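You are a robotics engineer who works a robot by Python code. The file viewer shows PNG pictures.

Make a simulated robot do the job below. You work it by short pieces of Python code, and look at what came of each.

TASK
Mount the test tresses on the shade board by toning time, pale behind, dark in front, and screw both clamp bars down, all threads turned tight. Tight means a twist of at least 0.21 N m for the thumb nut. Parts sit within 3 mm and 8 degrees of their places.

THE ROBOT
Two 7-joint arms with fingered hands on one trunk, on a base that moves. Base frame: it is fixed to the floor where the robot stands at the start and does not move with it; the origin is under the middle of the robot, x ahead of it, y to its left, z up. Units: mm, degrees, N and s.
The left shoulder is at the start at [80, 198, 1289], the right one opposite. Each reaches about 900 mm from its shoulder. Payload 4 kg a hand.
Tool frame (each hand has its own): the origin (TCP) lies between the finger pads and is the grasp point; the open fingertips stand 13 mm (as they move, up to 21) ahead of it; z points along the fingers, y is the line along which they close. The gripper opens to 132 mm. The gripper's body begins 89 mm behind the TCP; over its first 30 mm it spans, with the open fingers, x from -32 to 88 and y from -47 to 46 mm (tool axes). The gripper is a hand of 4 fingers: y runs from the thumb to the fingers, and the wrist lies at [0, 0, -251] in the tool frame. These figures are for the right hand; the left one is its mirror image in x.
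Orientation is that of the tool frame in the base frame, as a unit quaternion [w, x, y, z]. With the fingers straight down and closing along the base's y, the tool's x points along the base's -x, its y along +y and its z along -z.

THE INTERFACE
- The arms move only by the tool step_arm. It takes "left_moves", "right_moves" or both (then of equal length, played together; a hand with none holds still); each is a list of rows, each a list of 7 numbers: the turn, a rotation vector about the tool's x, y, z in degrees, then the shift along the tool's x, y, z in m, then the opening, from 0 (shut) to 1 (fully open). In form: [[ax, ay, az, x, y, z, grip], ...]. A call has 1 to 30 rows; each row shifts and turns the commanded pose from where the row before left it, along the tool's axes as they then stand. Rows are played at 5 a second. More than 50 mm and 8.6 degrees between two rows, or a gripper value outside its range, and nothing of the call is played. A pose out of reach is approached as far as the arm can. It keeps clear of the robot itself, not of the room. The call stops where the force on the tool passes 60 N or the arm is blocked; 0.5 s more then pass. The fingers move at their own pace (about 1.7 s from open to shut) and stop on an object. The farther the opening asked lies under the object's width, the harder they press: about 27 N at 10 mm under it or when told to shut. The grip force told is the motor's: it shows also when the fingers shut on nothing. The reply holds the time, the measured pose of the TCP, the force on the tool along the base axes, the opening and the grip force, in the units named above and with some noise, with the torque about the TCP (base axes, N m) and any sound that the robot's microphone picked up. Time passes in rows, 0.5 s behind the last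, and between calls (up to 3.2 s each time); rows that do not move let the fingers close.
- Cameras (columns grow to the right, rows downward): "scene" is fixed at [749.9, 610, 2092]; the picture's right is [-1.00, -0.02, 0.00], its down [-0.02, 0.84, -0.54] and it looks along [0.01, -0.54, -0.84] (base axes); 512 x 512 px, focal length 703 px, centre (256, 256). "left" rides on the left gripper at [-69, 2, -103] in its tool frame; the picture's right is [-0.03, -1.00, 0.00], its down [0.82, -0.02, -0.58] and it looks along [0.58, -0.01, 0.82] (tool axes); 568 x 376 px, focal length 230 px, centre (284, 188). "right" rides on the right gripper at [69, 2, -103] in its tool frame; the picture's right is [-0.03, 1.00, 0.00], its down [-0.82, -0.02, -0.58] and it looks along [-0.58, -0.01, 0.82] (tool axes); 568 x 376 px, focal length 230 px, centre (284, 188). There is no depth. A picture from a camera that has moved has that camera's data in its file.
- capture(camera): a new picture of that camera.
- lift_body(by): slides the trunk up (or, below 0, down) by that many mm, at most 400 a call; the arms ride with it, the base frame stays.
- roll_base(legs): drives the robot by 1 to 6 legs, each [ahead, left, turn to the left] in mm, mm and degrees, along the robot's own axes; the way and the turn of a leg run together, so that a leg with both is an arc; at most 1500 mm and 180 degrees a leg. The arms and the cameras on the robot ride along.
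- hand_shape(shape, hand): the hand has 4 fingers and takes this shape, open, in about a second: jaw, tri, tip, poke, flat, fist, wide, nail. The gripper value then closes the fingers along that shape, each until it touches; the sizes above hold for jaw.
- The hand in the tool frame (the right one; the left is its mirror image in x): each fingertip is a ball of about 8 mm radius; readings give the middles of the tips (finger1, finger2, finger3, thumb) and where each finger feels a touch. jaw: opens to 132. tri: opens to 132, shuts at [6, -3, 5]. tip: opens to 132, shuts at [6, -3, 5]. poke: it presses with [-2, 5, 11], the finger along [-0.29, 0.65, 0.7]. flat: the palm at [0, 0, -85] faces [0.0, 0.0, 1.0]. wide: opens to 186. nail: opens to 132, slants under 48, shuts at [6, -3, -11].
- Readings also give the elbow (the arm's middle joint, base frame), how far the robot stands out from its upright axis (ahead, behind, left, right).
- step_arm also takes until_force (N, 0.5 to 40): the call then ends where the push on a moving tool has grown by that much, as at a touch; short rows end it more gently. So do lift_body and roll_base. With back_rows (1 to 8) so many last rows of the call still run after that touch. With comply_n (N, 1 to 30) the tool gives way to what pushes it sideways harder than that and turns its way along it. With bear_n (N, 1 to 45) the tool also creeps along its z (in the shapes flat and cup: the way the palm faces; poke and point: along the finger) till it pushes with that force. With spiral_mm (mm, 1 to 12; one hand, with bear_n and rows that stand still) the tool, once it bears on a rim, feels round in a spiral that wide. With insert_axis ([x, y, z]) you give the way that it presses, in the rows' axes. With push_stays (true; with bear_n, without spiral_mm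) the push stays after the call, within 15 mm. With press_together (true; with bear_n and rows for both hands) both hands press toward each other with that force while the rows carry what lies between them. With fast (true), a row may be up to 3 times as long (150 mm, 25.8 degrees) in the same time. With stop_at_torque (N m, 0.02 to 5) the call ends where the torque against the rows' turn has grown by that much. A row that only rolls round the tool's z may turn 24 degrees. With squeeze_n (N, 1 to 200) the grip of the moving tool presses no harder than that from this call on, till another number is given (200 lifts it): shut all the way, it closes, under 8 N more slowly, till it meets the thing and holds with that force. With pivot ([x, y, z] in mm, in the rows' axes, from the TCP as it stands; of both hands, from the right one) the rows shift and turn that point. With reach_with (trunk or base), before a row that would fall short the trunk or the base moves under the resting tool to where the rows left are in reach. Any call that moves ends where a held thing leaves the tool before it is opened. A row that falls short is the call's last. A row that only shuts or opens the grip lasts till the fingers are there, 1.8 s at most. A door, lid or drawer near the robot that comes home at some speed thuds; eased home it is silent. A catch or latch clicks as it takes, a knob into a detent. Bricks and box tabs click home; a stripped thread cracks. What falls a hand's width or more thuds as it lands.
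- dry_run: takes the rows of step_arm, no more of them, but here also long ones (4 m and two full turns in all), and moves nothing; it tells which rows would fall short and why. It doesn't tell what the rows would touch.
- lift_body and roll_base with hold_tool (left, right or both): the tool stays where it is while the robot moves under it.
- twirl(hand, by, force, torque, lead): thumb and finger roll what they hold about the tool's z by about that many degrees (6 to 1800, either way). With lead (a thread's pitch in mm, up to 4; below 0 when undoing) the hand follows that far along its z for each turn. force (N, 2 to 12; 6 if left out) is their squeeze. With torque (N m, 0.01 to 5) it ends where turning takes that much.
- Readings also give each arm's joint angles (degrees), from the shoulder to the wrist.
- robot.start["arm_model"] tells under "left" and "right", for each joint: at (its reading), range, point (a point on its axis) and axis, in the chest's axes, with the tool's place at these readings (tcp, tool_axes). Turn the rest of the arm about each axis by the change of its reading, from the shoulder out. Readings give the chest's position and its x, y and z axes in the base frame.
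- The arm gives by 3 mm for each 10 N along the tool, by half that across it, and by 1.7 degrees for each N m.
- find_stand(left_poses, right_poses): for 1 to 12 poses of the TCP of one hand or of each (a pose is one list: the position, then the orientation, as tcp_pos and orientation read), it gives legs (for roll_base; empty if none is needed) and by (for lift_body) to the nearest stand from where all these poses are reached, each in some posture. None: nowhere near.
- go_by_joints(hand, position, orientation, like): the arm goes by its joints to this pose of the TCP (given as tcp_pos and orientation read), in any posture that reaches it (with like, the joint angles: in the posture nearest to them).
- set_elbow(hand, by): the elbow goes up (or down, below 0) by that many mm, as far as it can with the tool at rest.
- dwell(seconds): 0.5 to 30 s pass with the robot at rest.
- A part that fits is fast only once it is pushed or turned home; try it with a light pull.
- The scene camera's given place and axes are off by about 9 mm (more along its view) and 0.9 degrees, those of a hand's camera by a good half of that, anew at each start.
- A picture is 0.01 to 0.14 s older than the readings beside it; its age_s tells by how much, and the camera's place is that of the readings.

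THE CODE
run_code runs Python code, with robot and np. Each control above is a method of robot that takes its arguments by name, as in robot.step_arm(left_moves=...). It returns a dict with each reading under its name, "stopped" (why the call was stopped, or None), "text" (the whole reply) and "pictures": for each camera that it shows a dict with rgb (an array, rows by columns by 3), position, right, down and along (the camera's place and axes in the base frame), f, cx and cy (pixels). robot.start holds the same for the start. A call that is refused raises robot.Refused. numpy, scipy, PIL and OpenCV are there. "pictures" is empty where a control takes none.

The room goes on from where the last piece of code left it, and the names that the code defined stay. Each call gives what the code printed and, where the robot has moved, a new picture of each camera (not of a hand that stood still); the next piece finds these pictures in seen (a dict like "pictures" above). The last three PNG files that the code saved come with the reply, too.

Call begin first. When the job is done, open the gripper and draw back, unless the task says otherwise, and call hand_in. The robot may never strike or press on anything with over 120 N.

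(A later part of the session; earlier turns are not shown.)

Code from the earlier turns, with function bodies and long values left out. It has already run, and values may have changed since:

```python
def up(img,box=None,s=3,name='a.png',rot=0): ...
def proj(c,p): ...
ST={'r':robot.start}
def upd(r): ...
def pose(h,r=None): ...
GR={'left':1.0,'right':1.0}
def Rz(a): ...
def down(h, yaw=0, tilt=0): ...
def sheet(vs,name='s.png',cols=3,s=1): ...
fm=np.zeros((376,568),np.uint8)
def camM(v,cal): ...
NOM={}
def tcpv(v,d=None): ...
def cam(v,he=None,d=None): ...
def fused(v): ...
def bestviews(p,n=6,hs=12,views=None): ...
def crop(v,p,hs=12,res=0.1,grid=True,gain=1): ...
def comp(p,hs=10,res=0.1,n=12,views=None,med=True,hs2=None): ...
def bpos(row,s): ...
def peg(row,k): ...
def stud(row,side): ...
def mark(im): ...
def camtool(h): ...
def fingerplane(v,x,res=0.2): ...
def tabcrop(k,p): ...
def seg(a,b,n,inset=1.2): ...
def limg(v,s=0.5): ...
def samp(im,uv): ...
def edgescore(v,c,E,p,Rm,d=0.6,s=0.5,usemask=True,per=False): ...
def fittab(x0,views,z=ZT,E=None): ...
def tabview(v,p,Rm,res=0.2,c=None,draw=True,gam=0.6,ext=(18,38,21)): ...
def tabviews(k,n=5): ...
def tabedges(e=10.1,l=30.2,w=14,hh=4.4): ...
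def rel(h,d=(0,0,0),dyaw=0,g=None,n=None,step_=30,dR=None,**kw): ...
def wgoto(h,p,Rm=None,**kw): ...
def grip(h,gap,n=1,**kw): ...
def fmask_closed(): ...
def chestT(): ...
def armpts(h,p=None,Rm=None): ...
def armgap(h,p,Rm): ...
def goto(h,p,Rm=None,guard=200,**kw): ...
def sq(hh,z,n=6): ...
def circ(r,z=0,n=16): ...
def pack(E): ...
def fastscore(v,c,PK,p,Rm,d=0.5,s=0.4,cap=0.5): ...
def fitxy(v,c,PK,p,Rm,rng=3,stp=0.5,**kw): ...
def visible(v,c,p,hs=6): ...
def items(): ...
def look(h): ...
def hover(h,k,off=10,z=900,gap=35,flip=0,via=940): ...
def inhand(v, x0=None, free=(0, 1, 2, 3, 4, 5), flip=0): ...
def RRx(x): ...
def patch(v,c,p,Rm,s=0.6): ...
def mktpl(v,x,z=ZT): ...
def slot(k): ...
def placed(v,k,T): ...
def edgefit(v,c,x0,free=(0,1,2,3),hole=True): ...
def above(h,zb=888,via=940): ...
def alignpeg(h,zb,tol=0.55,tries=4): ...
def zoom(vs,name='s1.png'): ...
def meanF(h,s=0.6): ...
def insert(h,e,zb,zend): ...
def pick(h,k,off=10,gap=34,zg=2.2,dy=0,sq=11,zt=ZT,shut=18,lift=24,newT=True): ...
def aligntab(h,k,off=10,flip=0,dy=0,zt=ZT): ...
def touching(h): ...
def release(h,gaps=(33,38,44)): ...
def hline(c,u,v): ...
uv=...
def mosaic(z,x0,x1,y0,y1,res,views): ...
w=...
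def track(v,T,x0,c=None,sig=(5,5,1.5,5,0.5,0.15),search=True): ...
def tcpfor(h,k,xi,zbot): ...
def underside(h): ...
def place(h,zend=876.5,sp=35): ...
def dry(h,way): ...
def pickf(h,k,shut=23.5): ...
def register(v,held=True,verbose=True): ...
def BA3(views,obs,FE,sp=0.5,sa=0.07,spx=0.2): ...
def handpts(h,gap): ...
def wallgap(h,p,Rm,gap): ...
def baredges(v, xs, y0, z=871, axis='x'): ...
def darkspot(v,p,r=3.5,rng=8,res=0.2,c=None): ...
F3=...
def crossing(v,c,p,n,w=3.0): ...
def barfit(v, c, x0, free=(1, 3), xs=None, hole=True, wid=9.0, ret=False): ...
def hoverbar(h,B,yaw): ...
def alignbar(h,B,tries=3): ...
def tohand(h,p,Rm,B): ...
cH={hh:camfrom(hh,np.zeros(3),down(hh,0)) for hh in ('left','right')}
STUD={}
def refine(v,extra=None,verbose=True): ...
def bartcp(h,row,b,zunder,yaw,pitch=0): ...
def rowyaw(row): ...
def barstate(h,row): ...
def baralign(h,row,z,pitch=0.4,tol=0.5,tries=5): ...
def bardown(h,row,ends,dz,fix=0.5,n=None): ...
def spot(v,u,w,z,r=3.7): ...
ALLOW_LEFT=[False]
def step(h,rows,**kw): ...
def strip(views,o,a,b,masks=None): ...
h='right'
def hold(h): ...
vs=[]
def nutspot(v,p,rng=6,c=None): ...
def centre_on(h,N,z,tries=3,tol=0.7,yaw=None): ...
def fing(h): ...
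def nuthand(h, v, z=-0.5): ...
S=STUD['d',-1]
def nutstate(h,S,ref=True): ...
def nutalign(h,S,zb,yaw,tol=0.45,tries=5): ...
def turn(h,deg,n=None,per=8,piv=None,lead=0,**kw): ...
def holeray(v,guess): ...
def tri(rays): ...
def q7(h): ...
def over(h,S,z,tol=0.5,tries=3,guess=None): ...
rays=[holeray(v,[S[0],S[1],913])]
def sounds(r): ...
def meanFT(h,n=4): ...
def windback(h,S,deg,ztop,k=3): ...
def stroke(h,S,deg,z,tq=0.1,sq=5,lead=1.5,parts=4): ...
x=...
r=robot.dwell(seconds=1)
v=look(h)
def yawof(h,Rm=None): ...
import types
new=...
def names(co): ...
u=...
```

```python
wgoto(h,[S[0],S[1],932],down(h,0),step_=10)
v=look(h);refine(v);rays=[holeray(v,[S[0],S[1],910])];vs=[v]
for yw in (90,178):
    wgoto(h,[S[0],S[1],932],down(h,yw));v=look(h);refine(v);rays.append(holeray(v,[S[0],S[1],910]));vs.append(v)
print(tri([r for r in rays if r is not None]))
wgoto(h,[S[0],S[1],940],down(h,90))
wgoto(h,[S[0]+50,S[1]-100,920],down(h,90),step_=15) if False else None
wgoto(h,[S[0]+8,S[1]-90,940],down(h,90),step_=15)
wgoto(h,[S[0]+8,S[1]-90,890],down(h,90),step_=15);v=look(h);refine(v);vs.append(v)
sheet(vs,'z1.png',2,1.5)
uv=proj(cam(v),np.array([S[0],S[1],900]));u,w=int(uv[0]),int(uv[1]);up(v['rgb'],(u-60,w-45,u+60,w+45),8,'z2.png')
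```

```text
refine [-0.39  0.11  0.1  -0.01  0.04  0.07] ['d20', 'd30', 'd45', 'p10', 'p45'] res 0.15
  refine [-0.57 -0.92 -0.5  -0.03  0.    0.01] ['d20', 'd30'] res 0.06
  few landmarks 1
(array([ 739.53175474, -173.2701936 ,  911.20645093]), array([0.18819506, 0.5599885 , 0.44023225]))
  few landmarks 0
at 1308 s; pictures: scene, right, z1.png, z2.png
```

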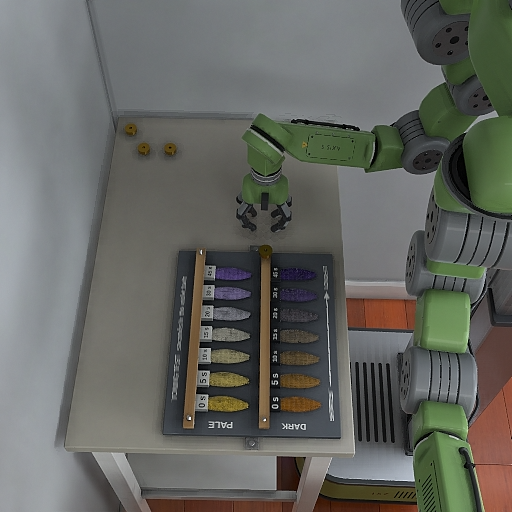

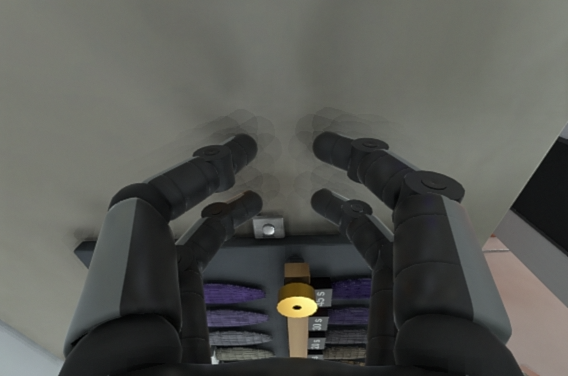

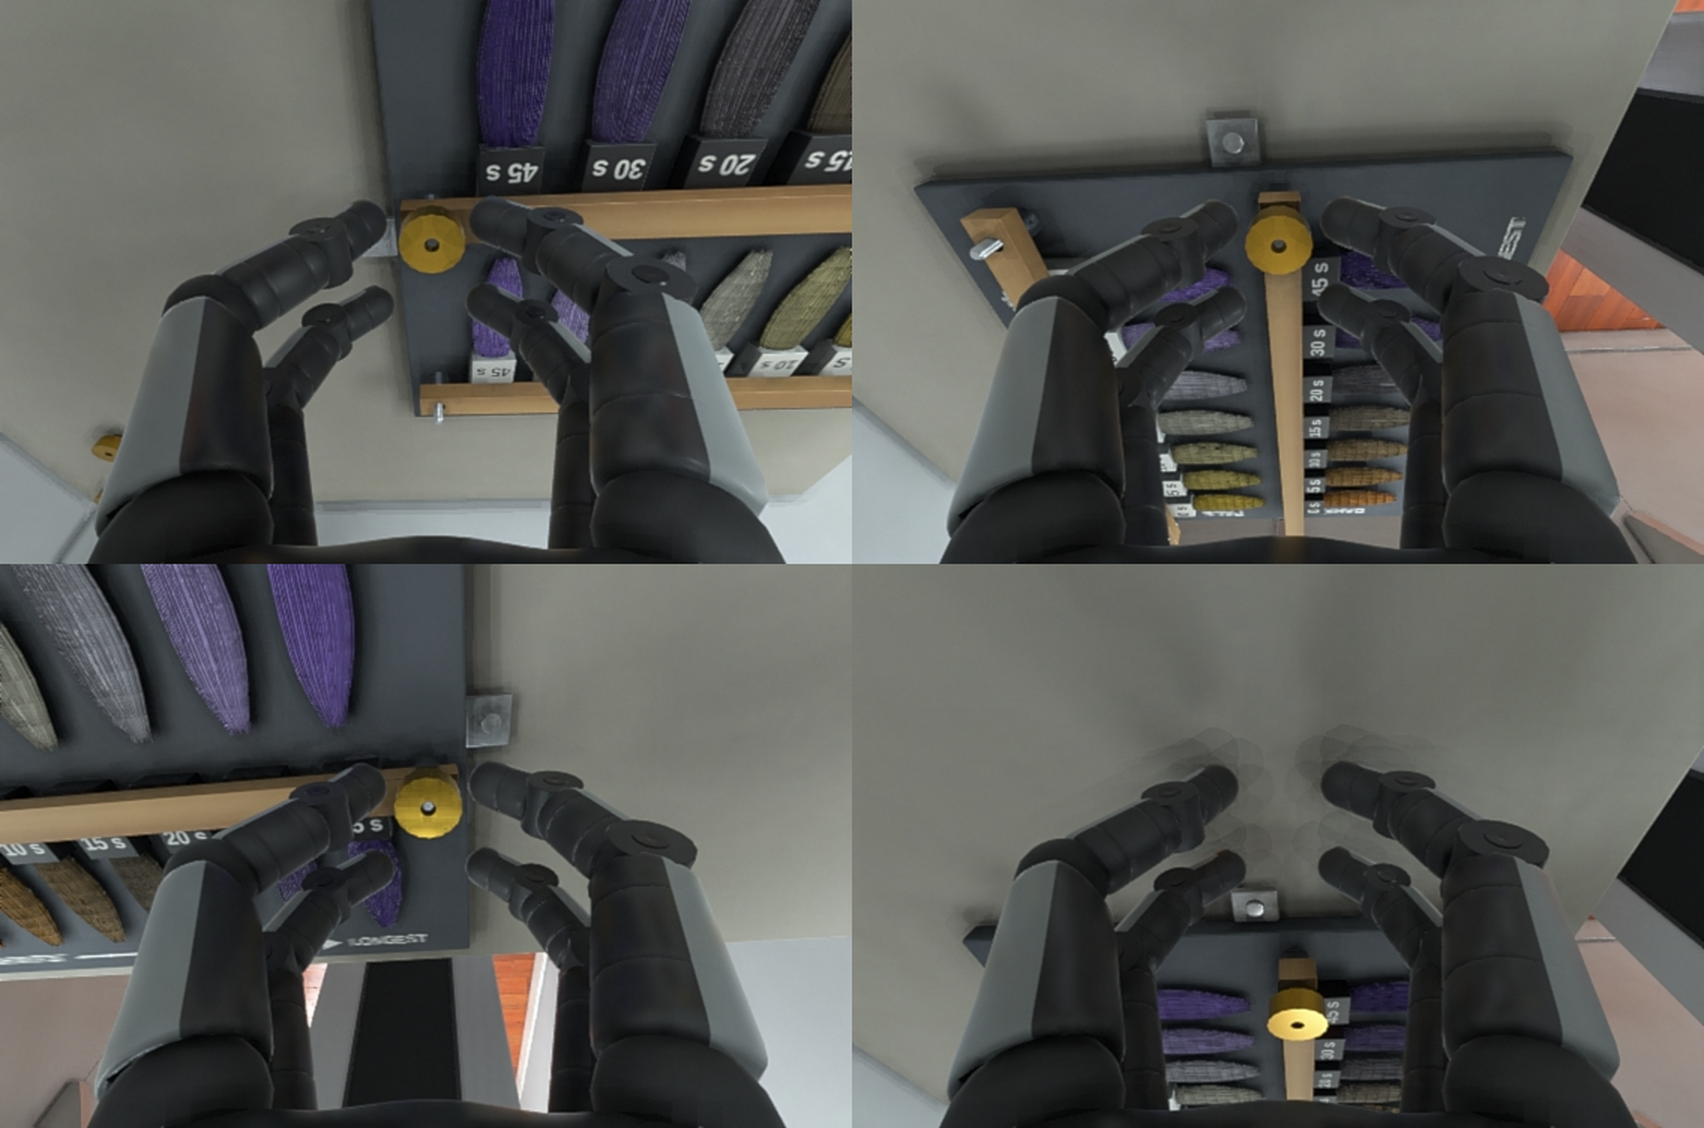

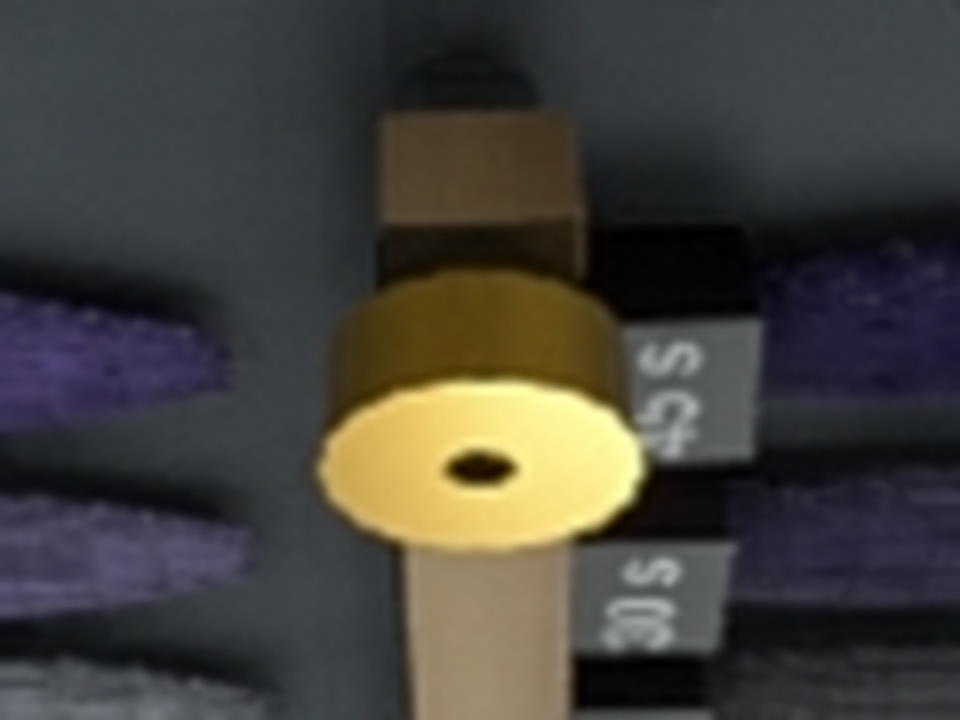

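```python
wgoto(h,[S[0]+8,S[1]-100,940],down(h,90),step_=20)
N=F3['B'].copy();N[2]=874.4
print(wallgap(h,np.r_[N[:2],874],down(h,0),26))
wgoto(h,[N[0]-30,N[1]+30,940],down(h,0),g=26/132,step_=40)
wgoto(h,[N[0],N[1],900],down(h,0),step_=15)
v=look(h);print(nutspot(v,N),tcpv(v)[0])
print(dry(h,[(np.r_[STUD['d',1],915],down(h,90))]))
print(dry(h,[(np.r_[STUD['p',1],915],down(h,90))]))
```

```text
(71, 42, np.float64(860.5))
(array([ 968.76579074, -466.13431622,  874.4       ]), 0.5479595065116882) [ 967.00095816 -467.52606643  898.36573309]
7 every row is in reach
None
7 right hand would fall short: row 7 (row 7: the arm is stretched; short by 17.0 mm and 2.0 degrees; the last pose is in reach with the trunk moved by -50.0 mm; with reach_with the robot looks for a place from which the rows are in reach)
None
at 1315 s; pictures: scene, right
```

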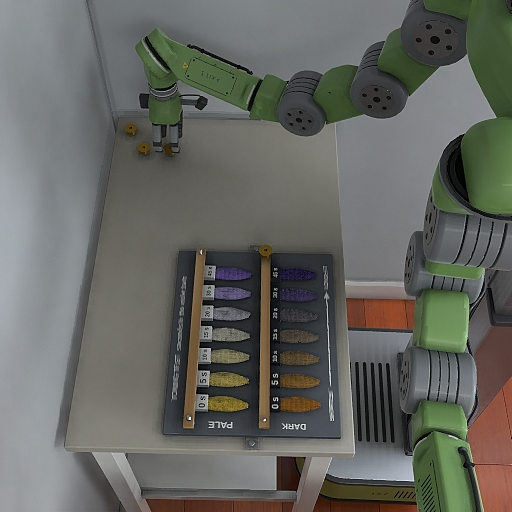

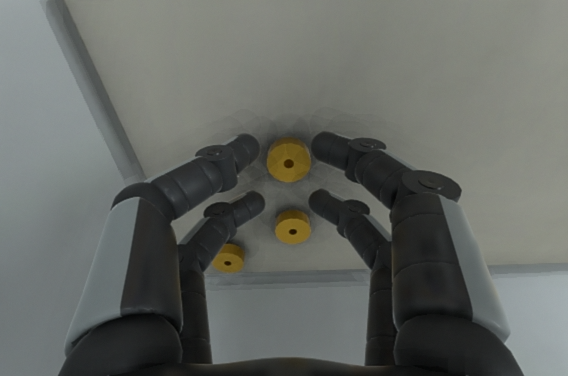

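```python
def picknut(h,N,yaw=0):
    s=centre_on(h,N,890,yaw=yaw)
    s=centre_on(h,N,879,tol=0.6)
    r=rel(h,(0,0,-8),step_=1.5,until_force=2);print(r['stopped'] and 'touch',pose(h)[0])
    rel(h,(0,0,1.0))
    v=look(h);print(nuthand(h,v))
    grip(h,0,2,squeeze_n=5);grip(h,0,2);fing(h)
    v=look(h);n0=nuthand(h,v);print(n0)
    rel(h,(0,0,6),step_=3)
    upd(robot.dwell(seconds=2));print(ST['r']['right_mean force'])
    v=look(h);n1=nuthand(h,v);print(n1);fing(h)
    up(v['rgb'],(220,110,360,250),6,'z1.png')
    return n1
ALLOW_LEFT[0]=False
n=picknut(h,N)
```

```text
nut [ 968.7 -466.   874.4] move [ 1.88  1.49 -8.47]
 nut [ 968.3 -465.6  874.4] move [0.54 0.3  0.54]
 nut [ 968.2 -465.6  874.4] move [  0.53   0.34 -10.57]
 nut [ 967.6 -465.9  874.4] move [-0.95  0.31  1.45]
 nut [ 968.5 -466.3  874.4] move [ 0.25 -0.11 -0.23]
STOPPED stopped in row 6 (right hand): the force on the tool changed by as much as was asked; the commanded pose now lies on the row's line, as far along as the tool got
touch [ 970.7 -466.1  873.5]
[ 0.48096447  0.07080631 -0.5       ]
 gap 0.0 F 5.3 tips [[17.5, 7.0, 5.1], [-17.8, 4.6, 5.2], [-18.1, -8.4, 4.6], [18.9, -6.8, 4.7]] touch [[13.8, 3.1, 5.1], [-14.3, 2.1, 4.5], [-14.3, -5.4, 5.0], [14.5, -2.9, 5.7]] z 873.8
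[ 0.99469833 -1.45099182 -0.5       ]
[0.23, 0.08, -0.54]
[ 1.00631886 -1.44988747 -0.5       ]
 gap 0.0 F 4.5 tips [[17.5, 7.0, 5.1], [-17.8, 4.6, 5.2], [-18.1, -8.4, 4.6], [18.9, -6.8, 4.7]] touch [[14.2, 2.8, 4.6], [-14.0, 1.3, 5.4], [-14.2, -4.8, 4.6], [15.1, -2.7, 4.5]] z 881.0
at 1328 s; pictures: scene, right, z1.png
```

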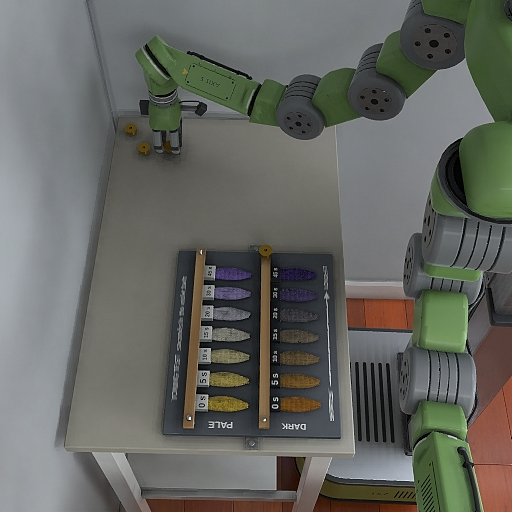

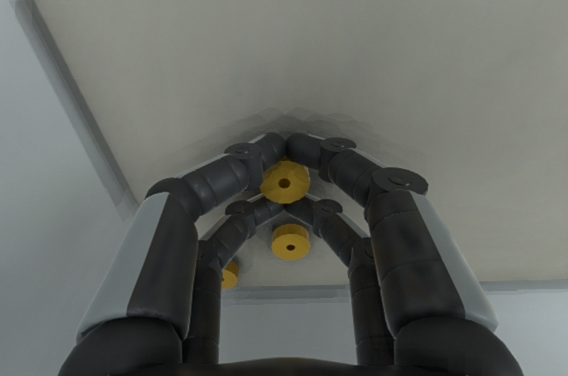

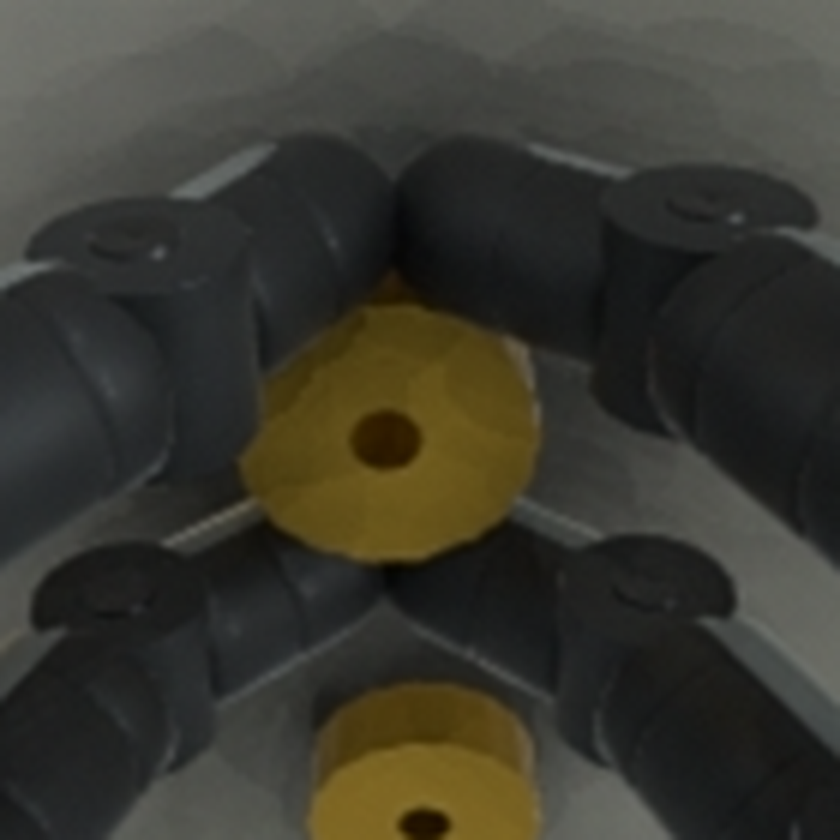

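```python
_nuthand=nuthand
def nuthand(h,v,z=0.5): return _nuthand(h,v,z)
S=STUD['d',1]
rel(h,(0,0,25),step_=8)
wgoto(h,[900,-340,915],down(h,30),step_=20)
wgoto(h,[810,-230,938],down(h,70),step_=20)
v=look(h);print(nuthand(h,v));fing(h)
wgoto(h,[790,100,938],down(h,90),step_=25)
print(armgap(h,np.r_[S,925],down(h,90)))
wgoto(h,[S[0],S[1],932],down(h,90),step_=15)
v,p,Rm,n,e=nutalign(h,S,912,90)
print(ST['r']['right_joint angles'],ST['r']['chest position'])
```

```text
[ 0.29040794 -1.48999233  0.5       ]
 gap 0.0 F 5.1 tips [[17.5, 7.0, 5.1], [-17.8, 4.6, 5.2], [-18.0, -8.1, 5.3], [18.9, -6.8, 4.7]] touch [[13.4, 2.8, 5.1], [-14.4, 1.9, 5.5], [-13.9, -5.1, 5.1], [15.3, -2.8, 5.3]] z 936.4
180.71961970280486
  nut in hand [ 0.22 -1.76  0.5 ] err [  3.05  -0.87 919.86] d [ 0.35 -0.39 -0.21] F [-0.1, -0.7, -0.6] T [0.01, 0.0, 0.01] touch [1, 1, 1, 1] q7 16.9
  nut in hand [ 0.22 -1.78  0.5 ] err [ -0.29  -0.2  912.3 ] d [ 0.78  0.24 -0.65] F [0.2, -0.9, -0.5] T [-0.02, -0.01, -0.01] touch [1, 1, 1, 1] q7 18.2
[-63.0, 34.6, 14.2, 52.4, 135.4, 126.1, 18.2] [401.6, -117.4, 1376.1]
at 1342 s; pictures: scene, right
```

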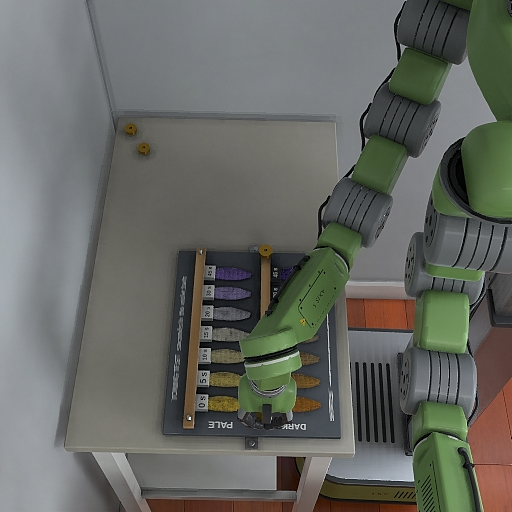

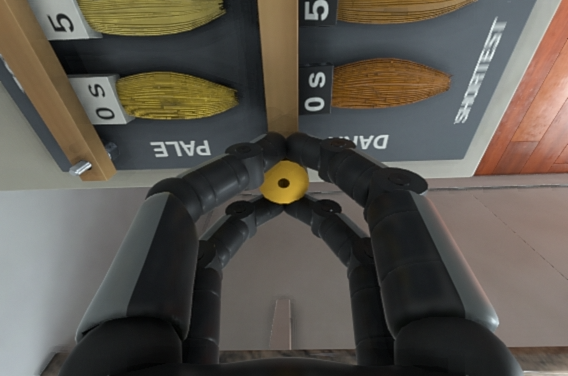

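```python
def seatnut(h,S,e):
    for i in range(10):
        r=rel(h,(-e[0]*0.5,-e[1]*0.5,-1.5) if e[2]>908.5 else (0,0,-1.5),until_force=2)
        v,p,Rm,n,e=nutstate(h,S);F=meanF(h);print(F,r['stopped'] and 'touch')
        if r['stopped'] or F[2]>0.9 or e[2]<900.5: break
    return v,p,Rm,n,e
v,p,Rm,n,e=seatnut(h,S,e)
for i in range(3):
    if q7(h)>125 or p[2]<912.5: break
    r=turn(h,45,piv=n,bear_n=2,stop_at_torque=0.12)
    print(r['stopped'],pose(h)[0],r['right_wrist_force'],r['right_ft_torque'])
    v,p,Rm,n,e=nutstate(h,S)
    if r['stopped'] or np.hypot(*e[:2])>2: break
fing(h);print(meanF(h))
up(v['rgb'],(180,80,400,260),5,'z1.png')
```

```text
nut in hand [ 0.22 -1.78  0.5 ] err [ -0.17   0.12 910.55] d [ 0.16  0.02 -0.08] F [-0.4, 0.2, -1.3] T [0.01, 0.01, 0.05] touch [1, 1, 1, 1] q7 18.5
[-0.16 -0.28 -0.66] None
  nut in hand [ 0.22 -1.79  0.5 ] err [ -0.11   0.3  908.47] d [ 0.44 -0.61  0.25] F [0.5, 0.1, -0.4] T [0.01, -0.01, -0.05] touch [1, 1, 1, 1] q7 18.8
[-0.1   0.14 -0.62] None
  nut in hand [ 0.22 -1.79  0.5 ] err [ -0.07   0.45 907.34] d [ 0.02 -0.48  0.4 ] F [1.4, -0.1, -0.4] T [0.02, 0.0, 0.01] touch [1, 1, 1, 1] q7 19.0
[-0.24 -0.19 -0.32] None
  nut in hand [ 0.23 -1.83  0.5 ] err [ -0.4    0.02 905.89] d [ 0.67  0.42 -0.44] F [-0.4, -0.4, -0.5] T [-0.01, -0.01, 0.0] touch [1, 1, 1, 1] q7 19.2
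[-0.08  0.05 -0.22] None
  nut in hand [ 0.23 -1.83  0.5 ] err [ -0.36   0.23 903.7 ] d [1.28 0.07 0.03] F [-0.1, -0.3, -0.5] T [0.0, -0.03, 0.0] touch [1, 1, 1, 1] q7 19.5
[-0.17  0.13 -0.38] None
  nut in hand [ 0.23 -1.83  0.5 ] err [ -0.27   0.37 902.76] d [ 0.49 -0.14 -0.18] F [-0.1, -0.2, 0.0] T [-0.01, 0.03, -0.02] touch [1, 1, 1, 1] q7 19.7
[-0.25 -0.07 -0.65] None
  nut in hand [ 0.24 -2.37  0.5 ] err [  0.37  -0.21 901.66] d [ 0.3  -1.23  0.36] F [0.0, 1.4, -0.2] T [0.0, -0.01, -0.02] touch [0, 1, 1, 1] q7 19.7
[-0.08  0.87 -0.66] None
STOPPED stopped in row 1 (right hand): the force on the tool changed by as much as was asked; the commanded pose now lies on the row's line, as far along as the tool got
  nut in hand [ 0.25 -2.35  0.5 ] err [  0.36   0.06 900.35] d [ 0.15 -0.45 -0.71] F [-0.4, 1.9, -1.0] T [0.0, 0.03, -0.01] touch [0, 1, 1, 1] q7 19.9
[ 0.24  2.59 -1.09] touch
None [733.1 177.  914.1] [0.5, -0.2, 2.6] [0.0, 0.0, 0.0]
  nut in hand [ 0.47 -2.4   0.5 ] err [  0.83   0.25 899.56] d [ 0.31 -0.32 -0.25] F [0.5, -1.4, 1.5] T [-0.04, -0.01, 0.04] touch [0, 0, 1, 1] q7 64.8
None [734.3 178.3 912.9] [-0.1, -0.3, 0.5] [0.0, -0.03, 0.03]
  nut in hand [ 0.28 -2.35  0.5 ] err [  0.82  -0.24 899.77] d [ 0.87 -0.61  0.43] F [-0.6, 0.3, -0.1] T [0.0, 0.01, 0.02] touch [0, 0, 1, 1] q7 109.7
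None [735.9 177.  913.7] [-0.5, -0.5, 2.4] [0.02, 0.05, 0.05]
  few landmarks 1
  nut in hand [ 0.58 -2.8   0.5 ] err [ -0.06  -0.67 899.81] d [0. 0. 0.] F [-0.3, -1.7, 2.2] T [-0.01, 0.02, 0.02] touch [0, 0, 1, 1] q7 154.5
 gap 0.0 F 4.8 tips [[18.0, 6.0, 5.1], [-18.0, 4.7, 5.4], [-18.0, -8.1, 5.3], [19.5, -6.6, 4.9]] touch [None, None, [-14.3, -4.2, 4.8], [16.0, -3.3, 4.8]] z 913.6
[-0.56 -1.46  2.42]
at 1362 s; pictures: scene, right, z1.png
```

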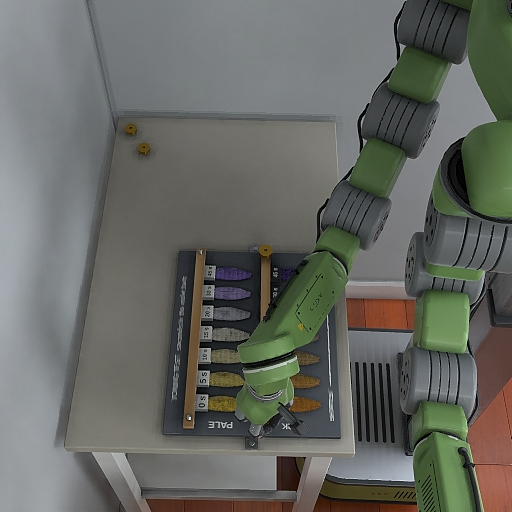

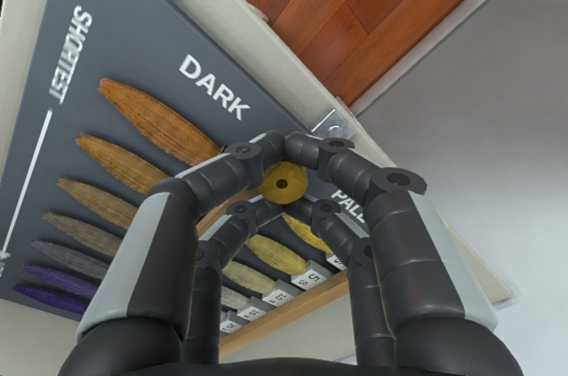

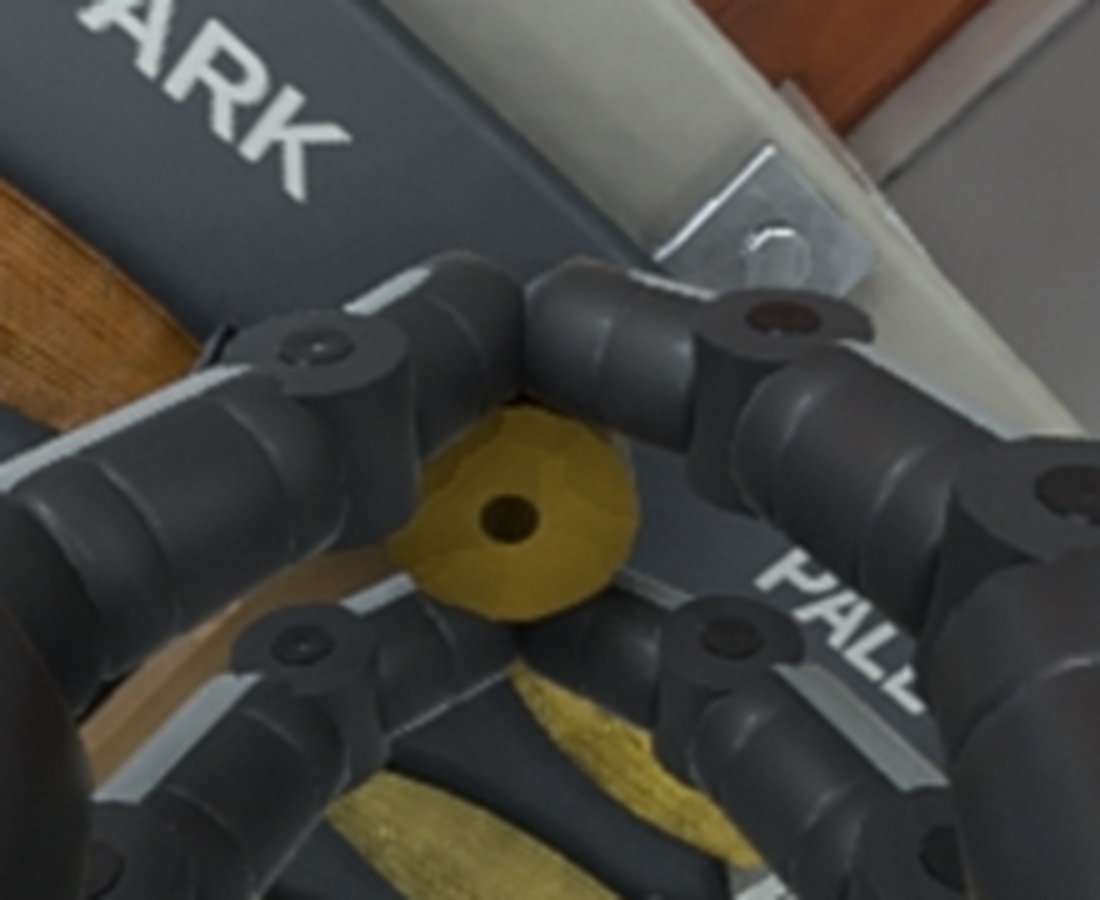

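```python
def zf(h): return pose(h)[0][2]+NOM[h]['b'][2]
def release(h):
    ALLOW_LEFT[0]=True
    try: grip(h,28,4)
    finally: ALLOW_LEFT[0]=False
    assert not touching(h),'still touching'
def windback(h,S,ztop,qmin=-150,measure=True):
    over(h,S,917,tol=1.2,tries=2);assert zf(h)>914.5
    deg=q7(h)-qmin;k=3;rays=[]
    for i in range(k+1):
        if measure:
            v=look(h);refine(v,verbose=False);rays.append(holeray(v,[S[0],S[1],ztop]))
        if i==k: break
        r=turn(h,-(q7(h)-qmin)/(k-i),per=18,stop_at_torque=0.25);assert not r['stopped'];assert zf(h)>913
    if not measure: return None
    x,res=tri([r for r in rays if r is not None]);print(' nut top',x.round(2),res.round(2),'yaw',yawof(h).round(),'q7',q7(h));return x
def stroke(h,S,deg,z,tq=0.08,sq=5,lead=1.0,parts=3):
    v,d=over(h,S,z,tries=4)
    grip(h,0,2,squeeze_n=sq);grip(h,0,1);done=0;y0=yawof(h)
    for i in range(parts):
        if zf(h)<910.6: print('  too low',zf(h));return ST['r'],done,'low'
        r=turn(h,deg/parts,per=12.5,lead=lead if zf(h)>912 else 0,stop_at_torque=tq)
        y1=yawof(h);done+=(y0-y1+90)%360-90;y0=y1
        print('  ',r['stopped'] and 'TORQUE',round(done),round(zf(h),1),r[h+'_wrist_force'],r[h+'_ft_torque'],q7(h),[int(t is not None) for t in (r.get(h+'_touch') or [])],r[h+'_finger_gap'])
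        if r['stopped']: return r,done,'torque'
    return r,done,None
_refine=refine
def refine(v,extra=None,verbose=True):
    import io,contextlib
    if verbose: return _refine(v,extra,True)
    with contextlib.redirect_stdout(io.StringIO()): return _refine(v,extra,False)
print(NOM[h]['b'])
release(h);x=windback(h,S,914);TOT={('d',1):135,('d',-1):1693}
for k in range(2):
    r,done,why=stroke(h,S,300,max(x[2]-0.5,912.3));TOT['d',1]+=done
    release(h);x=windback(h,S,x[2]-0.8)
    if why=='torque': break
print(TOT)
```

```text
[-1.83709684  0.90267968 -0.23298133]
Traceback (most recent call last):
  File "code144", line 33, in <module>
    release(h);x=windback(h,S,914);TOT={('d',1):135,('d',-1):1693}
    ~~~~~~~^^^
  File "code144", line 6, in release
    assert not touching(h),'still touching'
           ^^^^^^^^^^^^^^^
AssertionError: still touching
at 1364 s; pictures: scene, right
```

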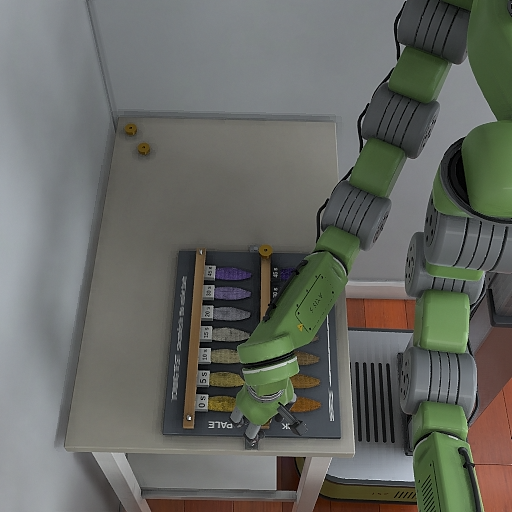

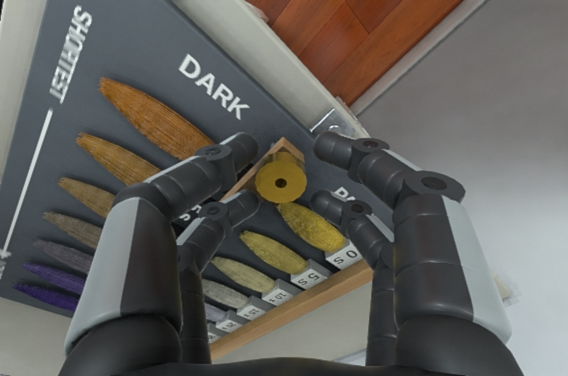

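```python
fing(h); grip(h,28,2); fing(h); print(meanF(h),zf(h))
v=look(h);up(v['rgb'],(180,80,400,260),5,'z1.png')
```

```text
gap 28.1 F 0.0 tips [[18.3, 22.1, 4.7], [-17.3, 21.7, 5.4], [-17.9, -23.6, 6.1], [17.8, -22.3, 4.7]] touch [None, None, [-14.7, -23.3, 14.7], None] z 914.2
 gap 27.4 F 0.1 tips [[18.3, 22.1, 4.7], [-17.3, 21.7, 5.4], [-18.1, -22.9, 6.6], [17.8, -22.3, 4.7]] touch [None, None, [-15.7, -21.5, 15.5], None] z 913.4
[-1.07 -0.68  2.61] 913.0670186743483
at 1366 s; pictures: scene, z1.png
```

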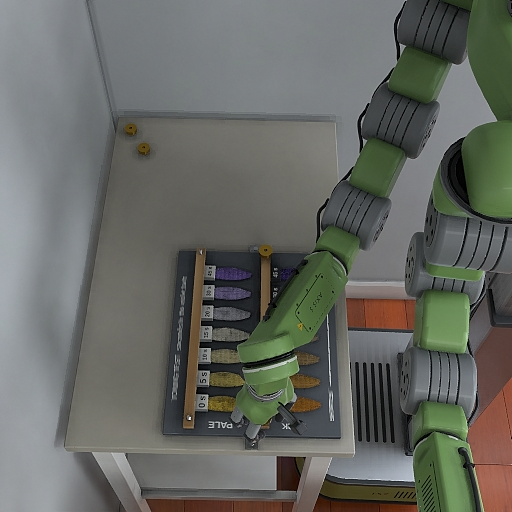

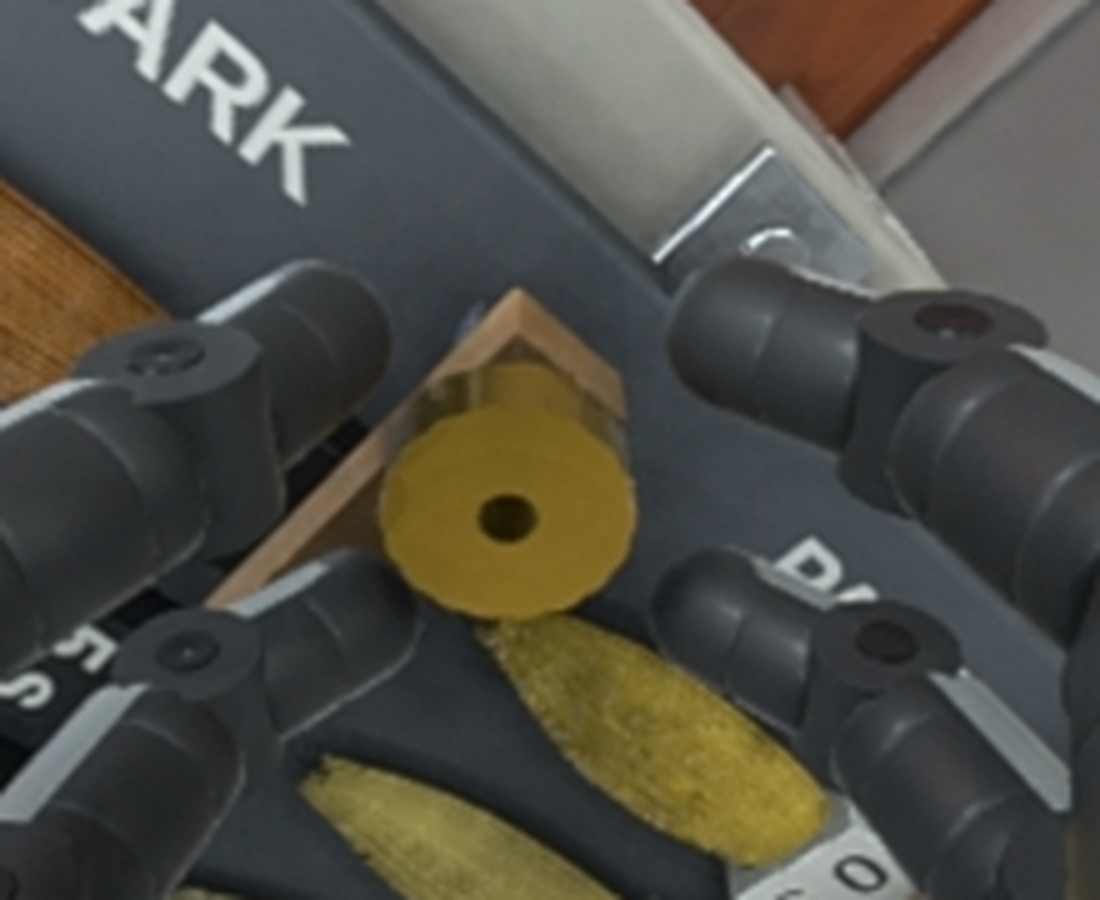

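```python
rel(h,(0,0,20),step_=7)
wgoto(h,[S[0],S[1]-20,938],down(h,90),step_=15)
def probe(h,xy,z0=918,yaw=91):
    wgoto(h,[xy[0],xy[1],936],down(h,yaw),g=0,step_=30);wgoto(h,[xy[0],xy[1],z0],down(h,yaw),step_=10)
    for i in range(14):
        rel(h,(0,0,-1.0),until_force=1.5);F=meanF(h)
        if F[2]>0.8: break
    v=look(h);refine(v,verbose=False);z=tcpv(v)[0][2];t=touching(h)
    print(np.round(xy),'tcp',round(z,1),round(zf(h),1),'F',F,t);rel(h,(0,0,22),step_=11);return z
grip(h,0,2,squeeze_n=4)
def onrow(row,y): a,b=STUD[row,1],STUD[row,-1];return np.array([np.interp(y,[b[1],a[1]],[b[0],a[0]]),y])
for row,y in [('d',115),('d',0),('d',-110),('p',-110),('p',60)]:
    probe(h,onrow(row,y),z0=916)
```

```text
STOPPED stopped in row 1 (right hand): the force on the tool changed by as much as was asked; the commanded pose now lies on the row's line, as far along as the tool got
STOPPED stopped in row 1 (right hand): the force on the tool changed by as much as was asked; the commanded pose now lies on the row's line, as far along as the tool got
[734. 115.] tcp 913.1 912.5 F [0.06 0.04 1.37] []
STOPPED stopped in row 1 (right hand): the force on the tool changed by as much as was asked; the commanded pose now lies on the row's line, as far along as the tool got
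STOPPED stopped in row 1 (right hand): the force on the tool changed by as much as was asked; the commanded pose now lies on the row's line, as far along as the tool got
[736.   0.] tcp 912.0 911.9 F [ 0.51 -0.07  1.24] []
STOPPED stopped in row 1 (right hand): the force on the tool changed by as much as was asked; the commanded pose now lies on the row's line, as far along as the tool got
[ 738. -110.] tcp 910.9 911.3 F [0.29 0.25 1.06] []
STOPPED stopped in row 1 (right hand): the force on the tool changed by as much as was asked; the commanded pose now lies on the row's line, as far along as the tool got
STOPPED stopped in row 1 (right hand): the force on the tool changed by as much as was asked; the commanded pose now lies on the row's line, as far along as the tool got
[ 870. -110.] tcp 910.4 911.6 F [ 0.03 -0.13  2.06] []
[867.  60.] tcp 910.2 910.7 F [-0.04 -0.36  1.73] []
at 1426 s; pictures: scene, right
```

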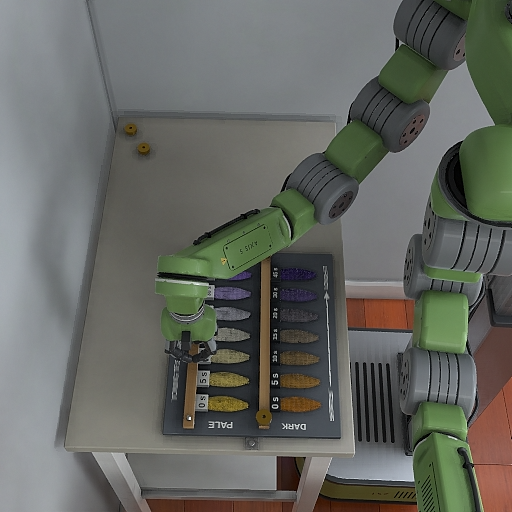

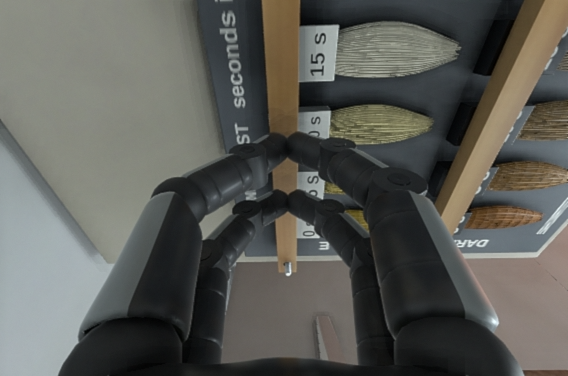

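```python
S=STUD['d',-1]
wgoto(h,[800,-100,945],down(h,45),g=28/132,step_=30)
wgoto(h,[S[0],S[1],935],down(h,-20),step_=30)
over(h,S,920);v,d=over(h,S,913,tries=4);print(d,q7(h),zf(h),nuthand(h,v,-2.7))
grip(h,0,2,squeeze_n=5);grip(h,0,1);fing(h);print(meanFT(h))
for i in range(10):
    r=turn(h,-6 if i<5 else -24,per=12);print(yawof(h).round(1),round(zf(h),1),r[h+'_wrist_force'],r[h+'_ft_torque'])
    if abs(r[h+'_ft_torque'][2])>0.4 or zf(h)<911.3: break
release(h)
rel(h,(0,0,22),step_=8)
grip(h,0,2,squeeze_n=4)
for row,y in [('d',-110),('d',115)]:
    probe(h,onrow(row,y),z0=916)
```

```text
[ 0.08724307 -0.48492129 -0.42115881] 72.9 913.1670186743484 [ 0.37647514 -0.11575336 -2.7       ]
 gap 0.1 F 3.0 tips [[18.2, 8.5, 4.8], [-17.8, 7.5, 4.6], [-18.1, -8.0, 5.3], [18.6, -4.6, 6.2]] touch [None, [-12.9, 4.8, 4.4], [-13.1, -4.4, 4.7], [15.3, 0.2, 4.7]] z 913.1
(array([ 1.18, -0.28,  0.62]), array([ 0.01 ,  0.01 , -0.008]))
-14.3 912.9 [1.1, 0.6, 0.5] [0.04, 0.01, -0.02]
-8.0 912.7 [3.2, 0.3, -0.3] [0.01, -0.01, -0.04]
-2.2 912.6 [0.6, 0.3, 0.2] [0.03, 0.02, -0.06]
3.9 912.9 [0.5, 2.0, 0.9] [-0.02, 0.02, -0.14]
9.6 913.3 [1.9, 2.5, 0.0] [-0.01, 0.04, -0.15]
33.4 913.7 [3.0, 5.9, 0.4] [0.02, 0.05, -0.2]
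57.9 913.6 [1.7, 3.7, -0.5] [-0.04, 0.04, -0.16]
82.0 913.5 [-1.4, 3.6, 1.1] [-0.05, -0.01, -0.04]
105.9 914.5 [-2.0, 0.4, 3.4] [0.0, -0.01, -0.1]
130.1 914.6 [-0.9, -0.4, 3.0] [-0.01, -0.02, -0.06]
STOPPED stopped in row 1 (right hand): the force on the tool changed by as much as was asked; the commanded pose now lies on the row's line, as far along as the tool got
[ 738. -110.] tcp 910.6 910.5 F [0.14 0.1  1.19] []
STOPPED stopped in row 1 (right hand): the force on the tool changed by as much as was asked; the commanded pose now lies on the row's line, as far along as the tool got
STOPPED stopped in row 1 (right hand): the force on the tool changed by as much as was asked; the commanded pose now lies on the row's line, as far along as the tool got
[734. 115.] tcp 912.6 912.3 F [ 0.11 -0.02  1.67] []
at 1477 s; pictures: scene, right
```

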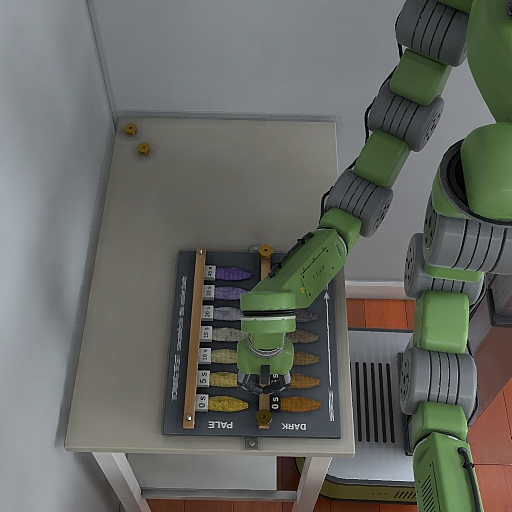

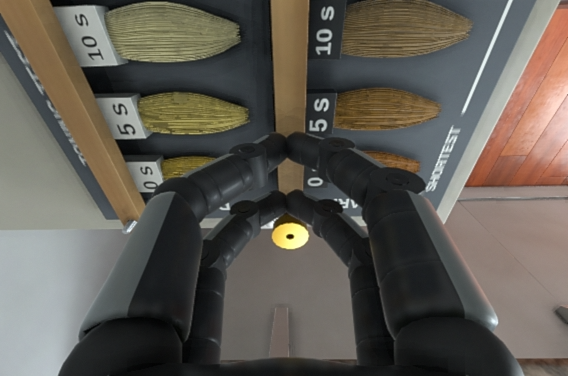

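```python
def axisT(h,S,n=4):
    Fs=[];Ts=[];Ps=[]
    for i in range(n):
        r=grip(h,GR[h]*132,1);Fs.append(r[h+'_wrist_force']);Ts.append(r[h+'_ft_torque']);Ps.append(r[h+'_tcp_pos'])
    F=np.mean(Fs,0);T=np.mean(Ts,0);rr=(pose(h)[1]@down(h,0).T)@np.r_[PV[:2],0]/1000
    return T[2]-np.cross(rr,F)[2],F,T
PV=np.array([-18.,0,0])
def pinchover(h,S,yaw,z=912.7):
    tg=np.r_[S[:2],0]-Rz(yaw)@PV
    wgoto(h,[tg[0],tg[1],936],down(h,yaw),g=40/132,step_=25)
    wgoto(h,[tg[0],tg[1],926],down(h,yaw),step_=10)
    over(h,tg,926,tol=0.8)
    rel(h,(0,0,-9),step_=4,until_force=3)
    v,d=over(h,tg,z,tries=4)
    r=darkspot(dict(v,fm=np.zeros_like(fm)),np.array([PV[0],0,910.3-tcpv(v)[0][2]]),3.3,6,c=cH[h])
    print('over',d.round(2),'nut in hand',r and r[0].round(1),'q7',q7(h),'z',round(zf(h),1),touching(h));return v
wgoto(h,[780,-100,945],down(h,20),g=40/132,step_=30)
v=pinchover(h,S,-60)
grip(h,16,2,squeeze_n=15);grip(h,16,2);fing(h);print(axisT(h,S))
v=look(h);up(v['rgb'],(180,60,400,240),5,'z1.png')
```

```text
over [-0.45 -0.    0.36] nut in hand [-18.2   0.1  -2. ] q7 108.2 z 913.5 []
 gap 20.0 F 10.5 tips [[17.7, 19.1, 4.4], [-18.2, 6.6, 0.3], [-17.2, -5.7, 0.9], [18.4, -18.2, 5.2]] touch [[18.8, 13.6, 5.0], None, None, [17.7, -13.0, 4.5]] z 913.8
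(np.float64(-0.023169542086490774), array([ 0.275, -0.275,  0.675]), array([ 0.0075,  0.0025, -0.025 ]))
at 1492 s; pictures: scene, right, z1.png
```

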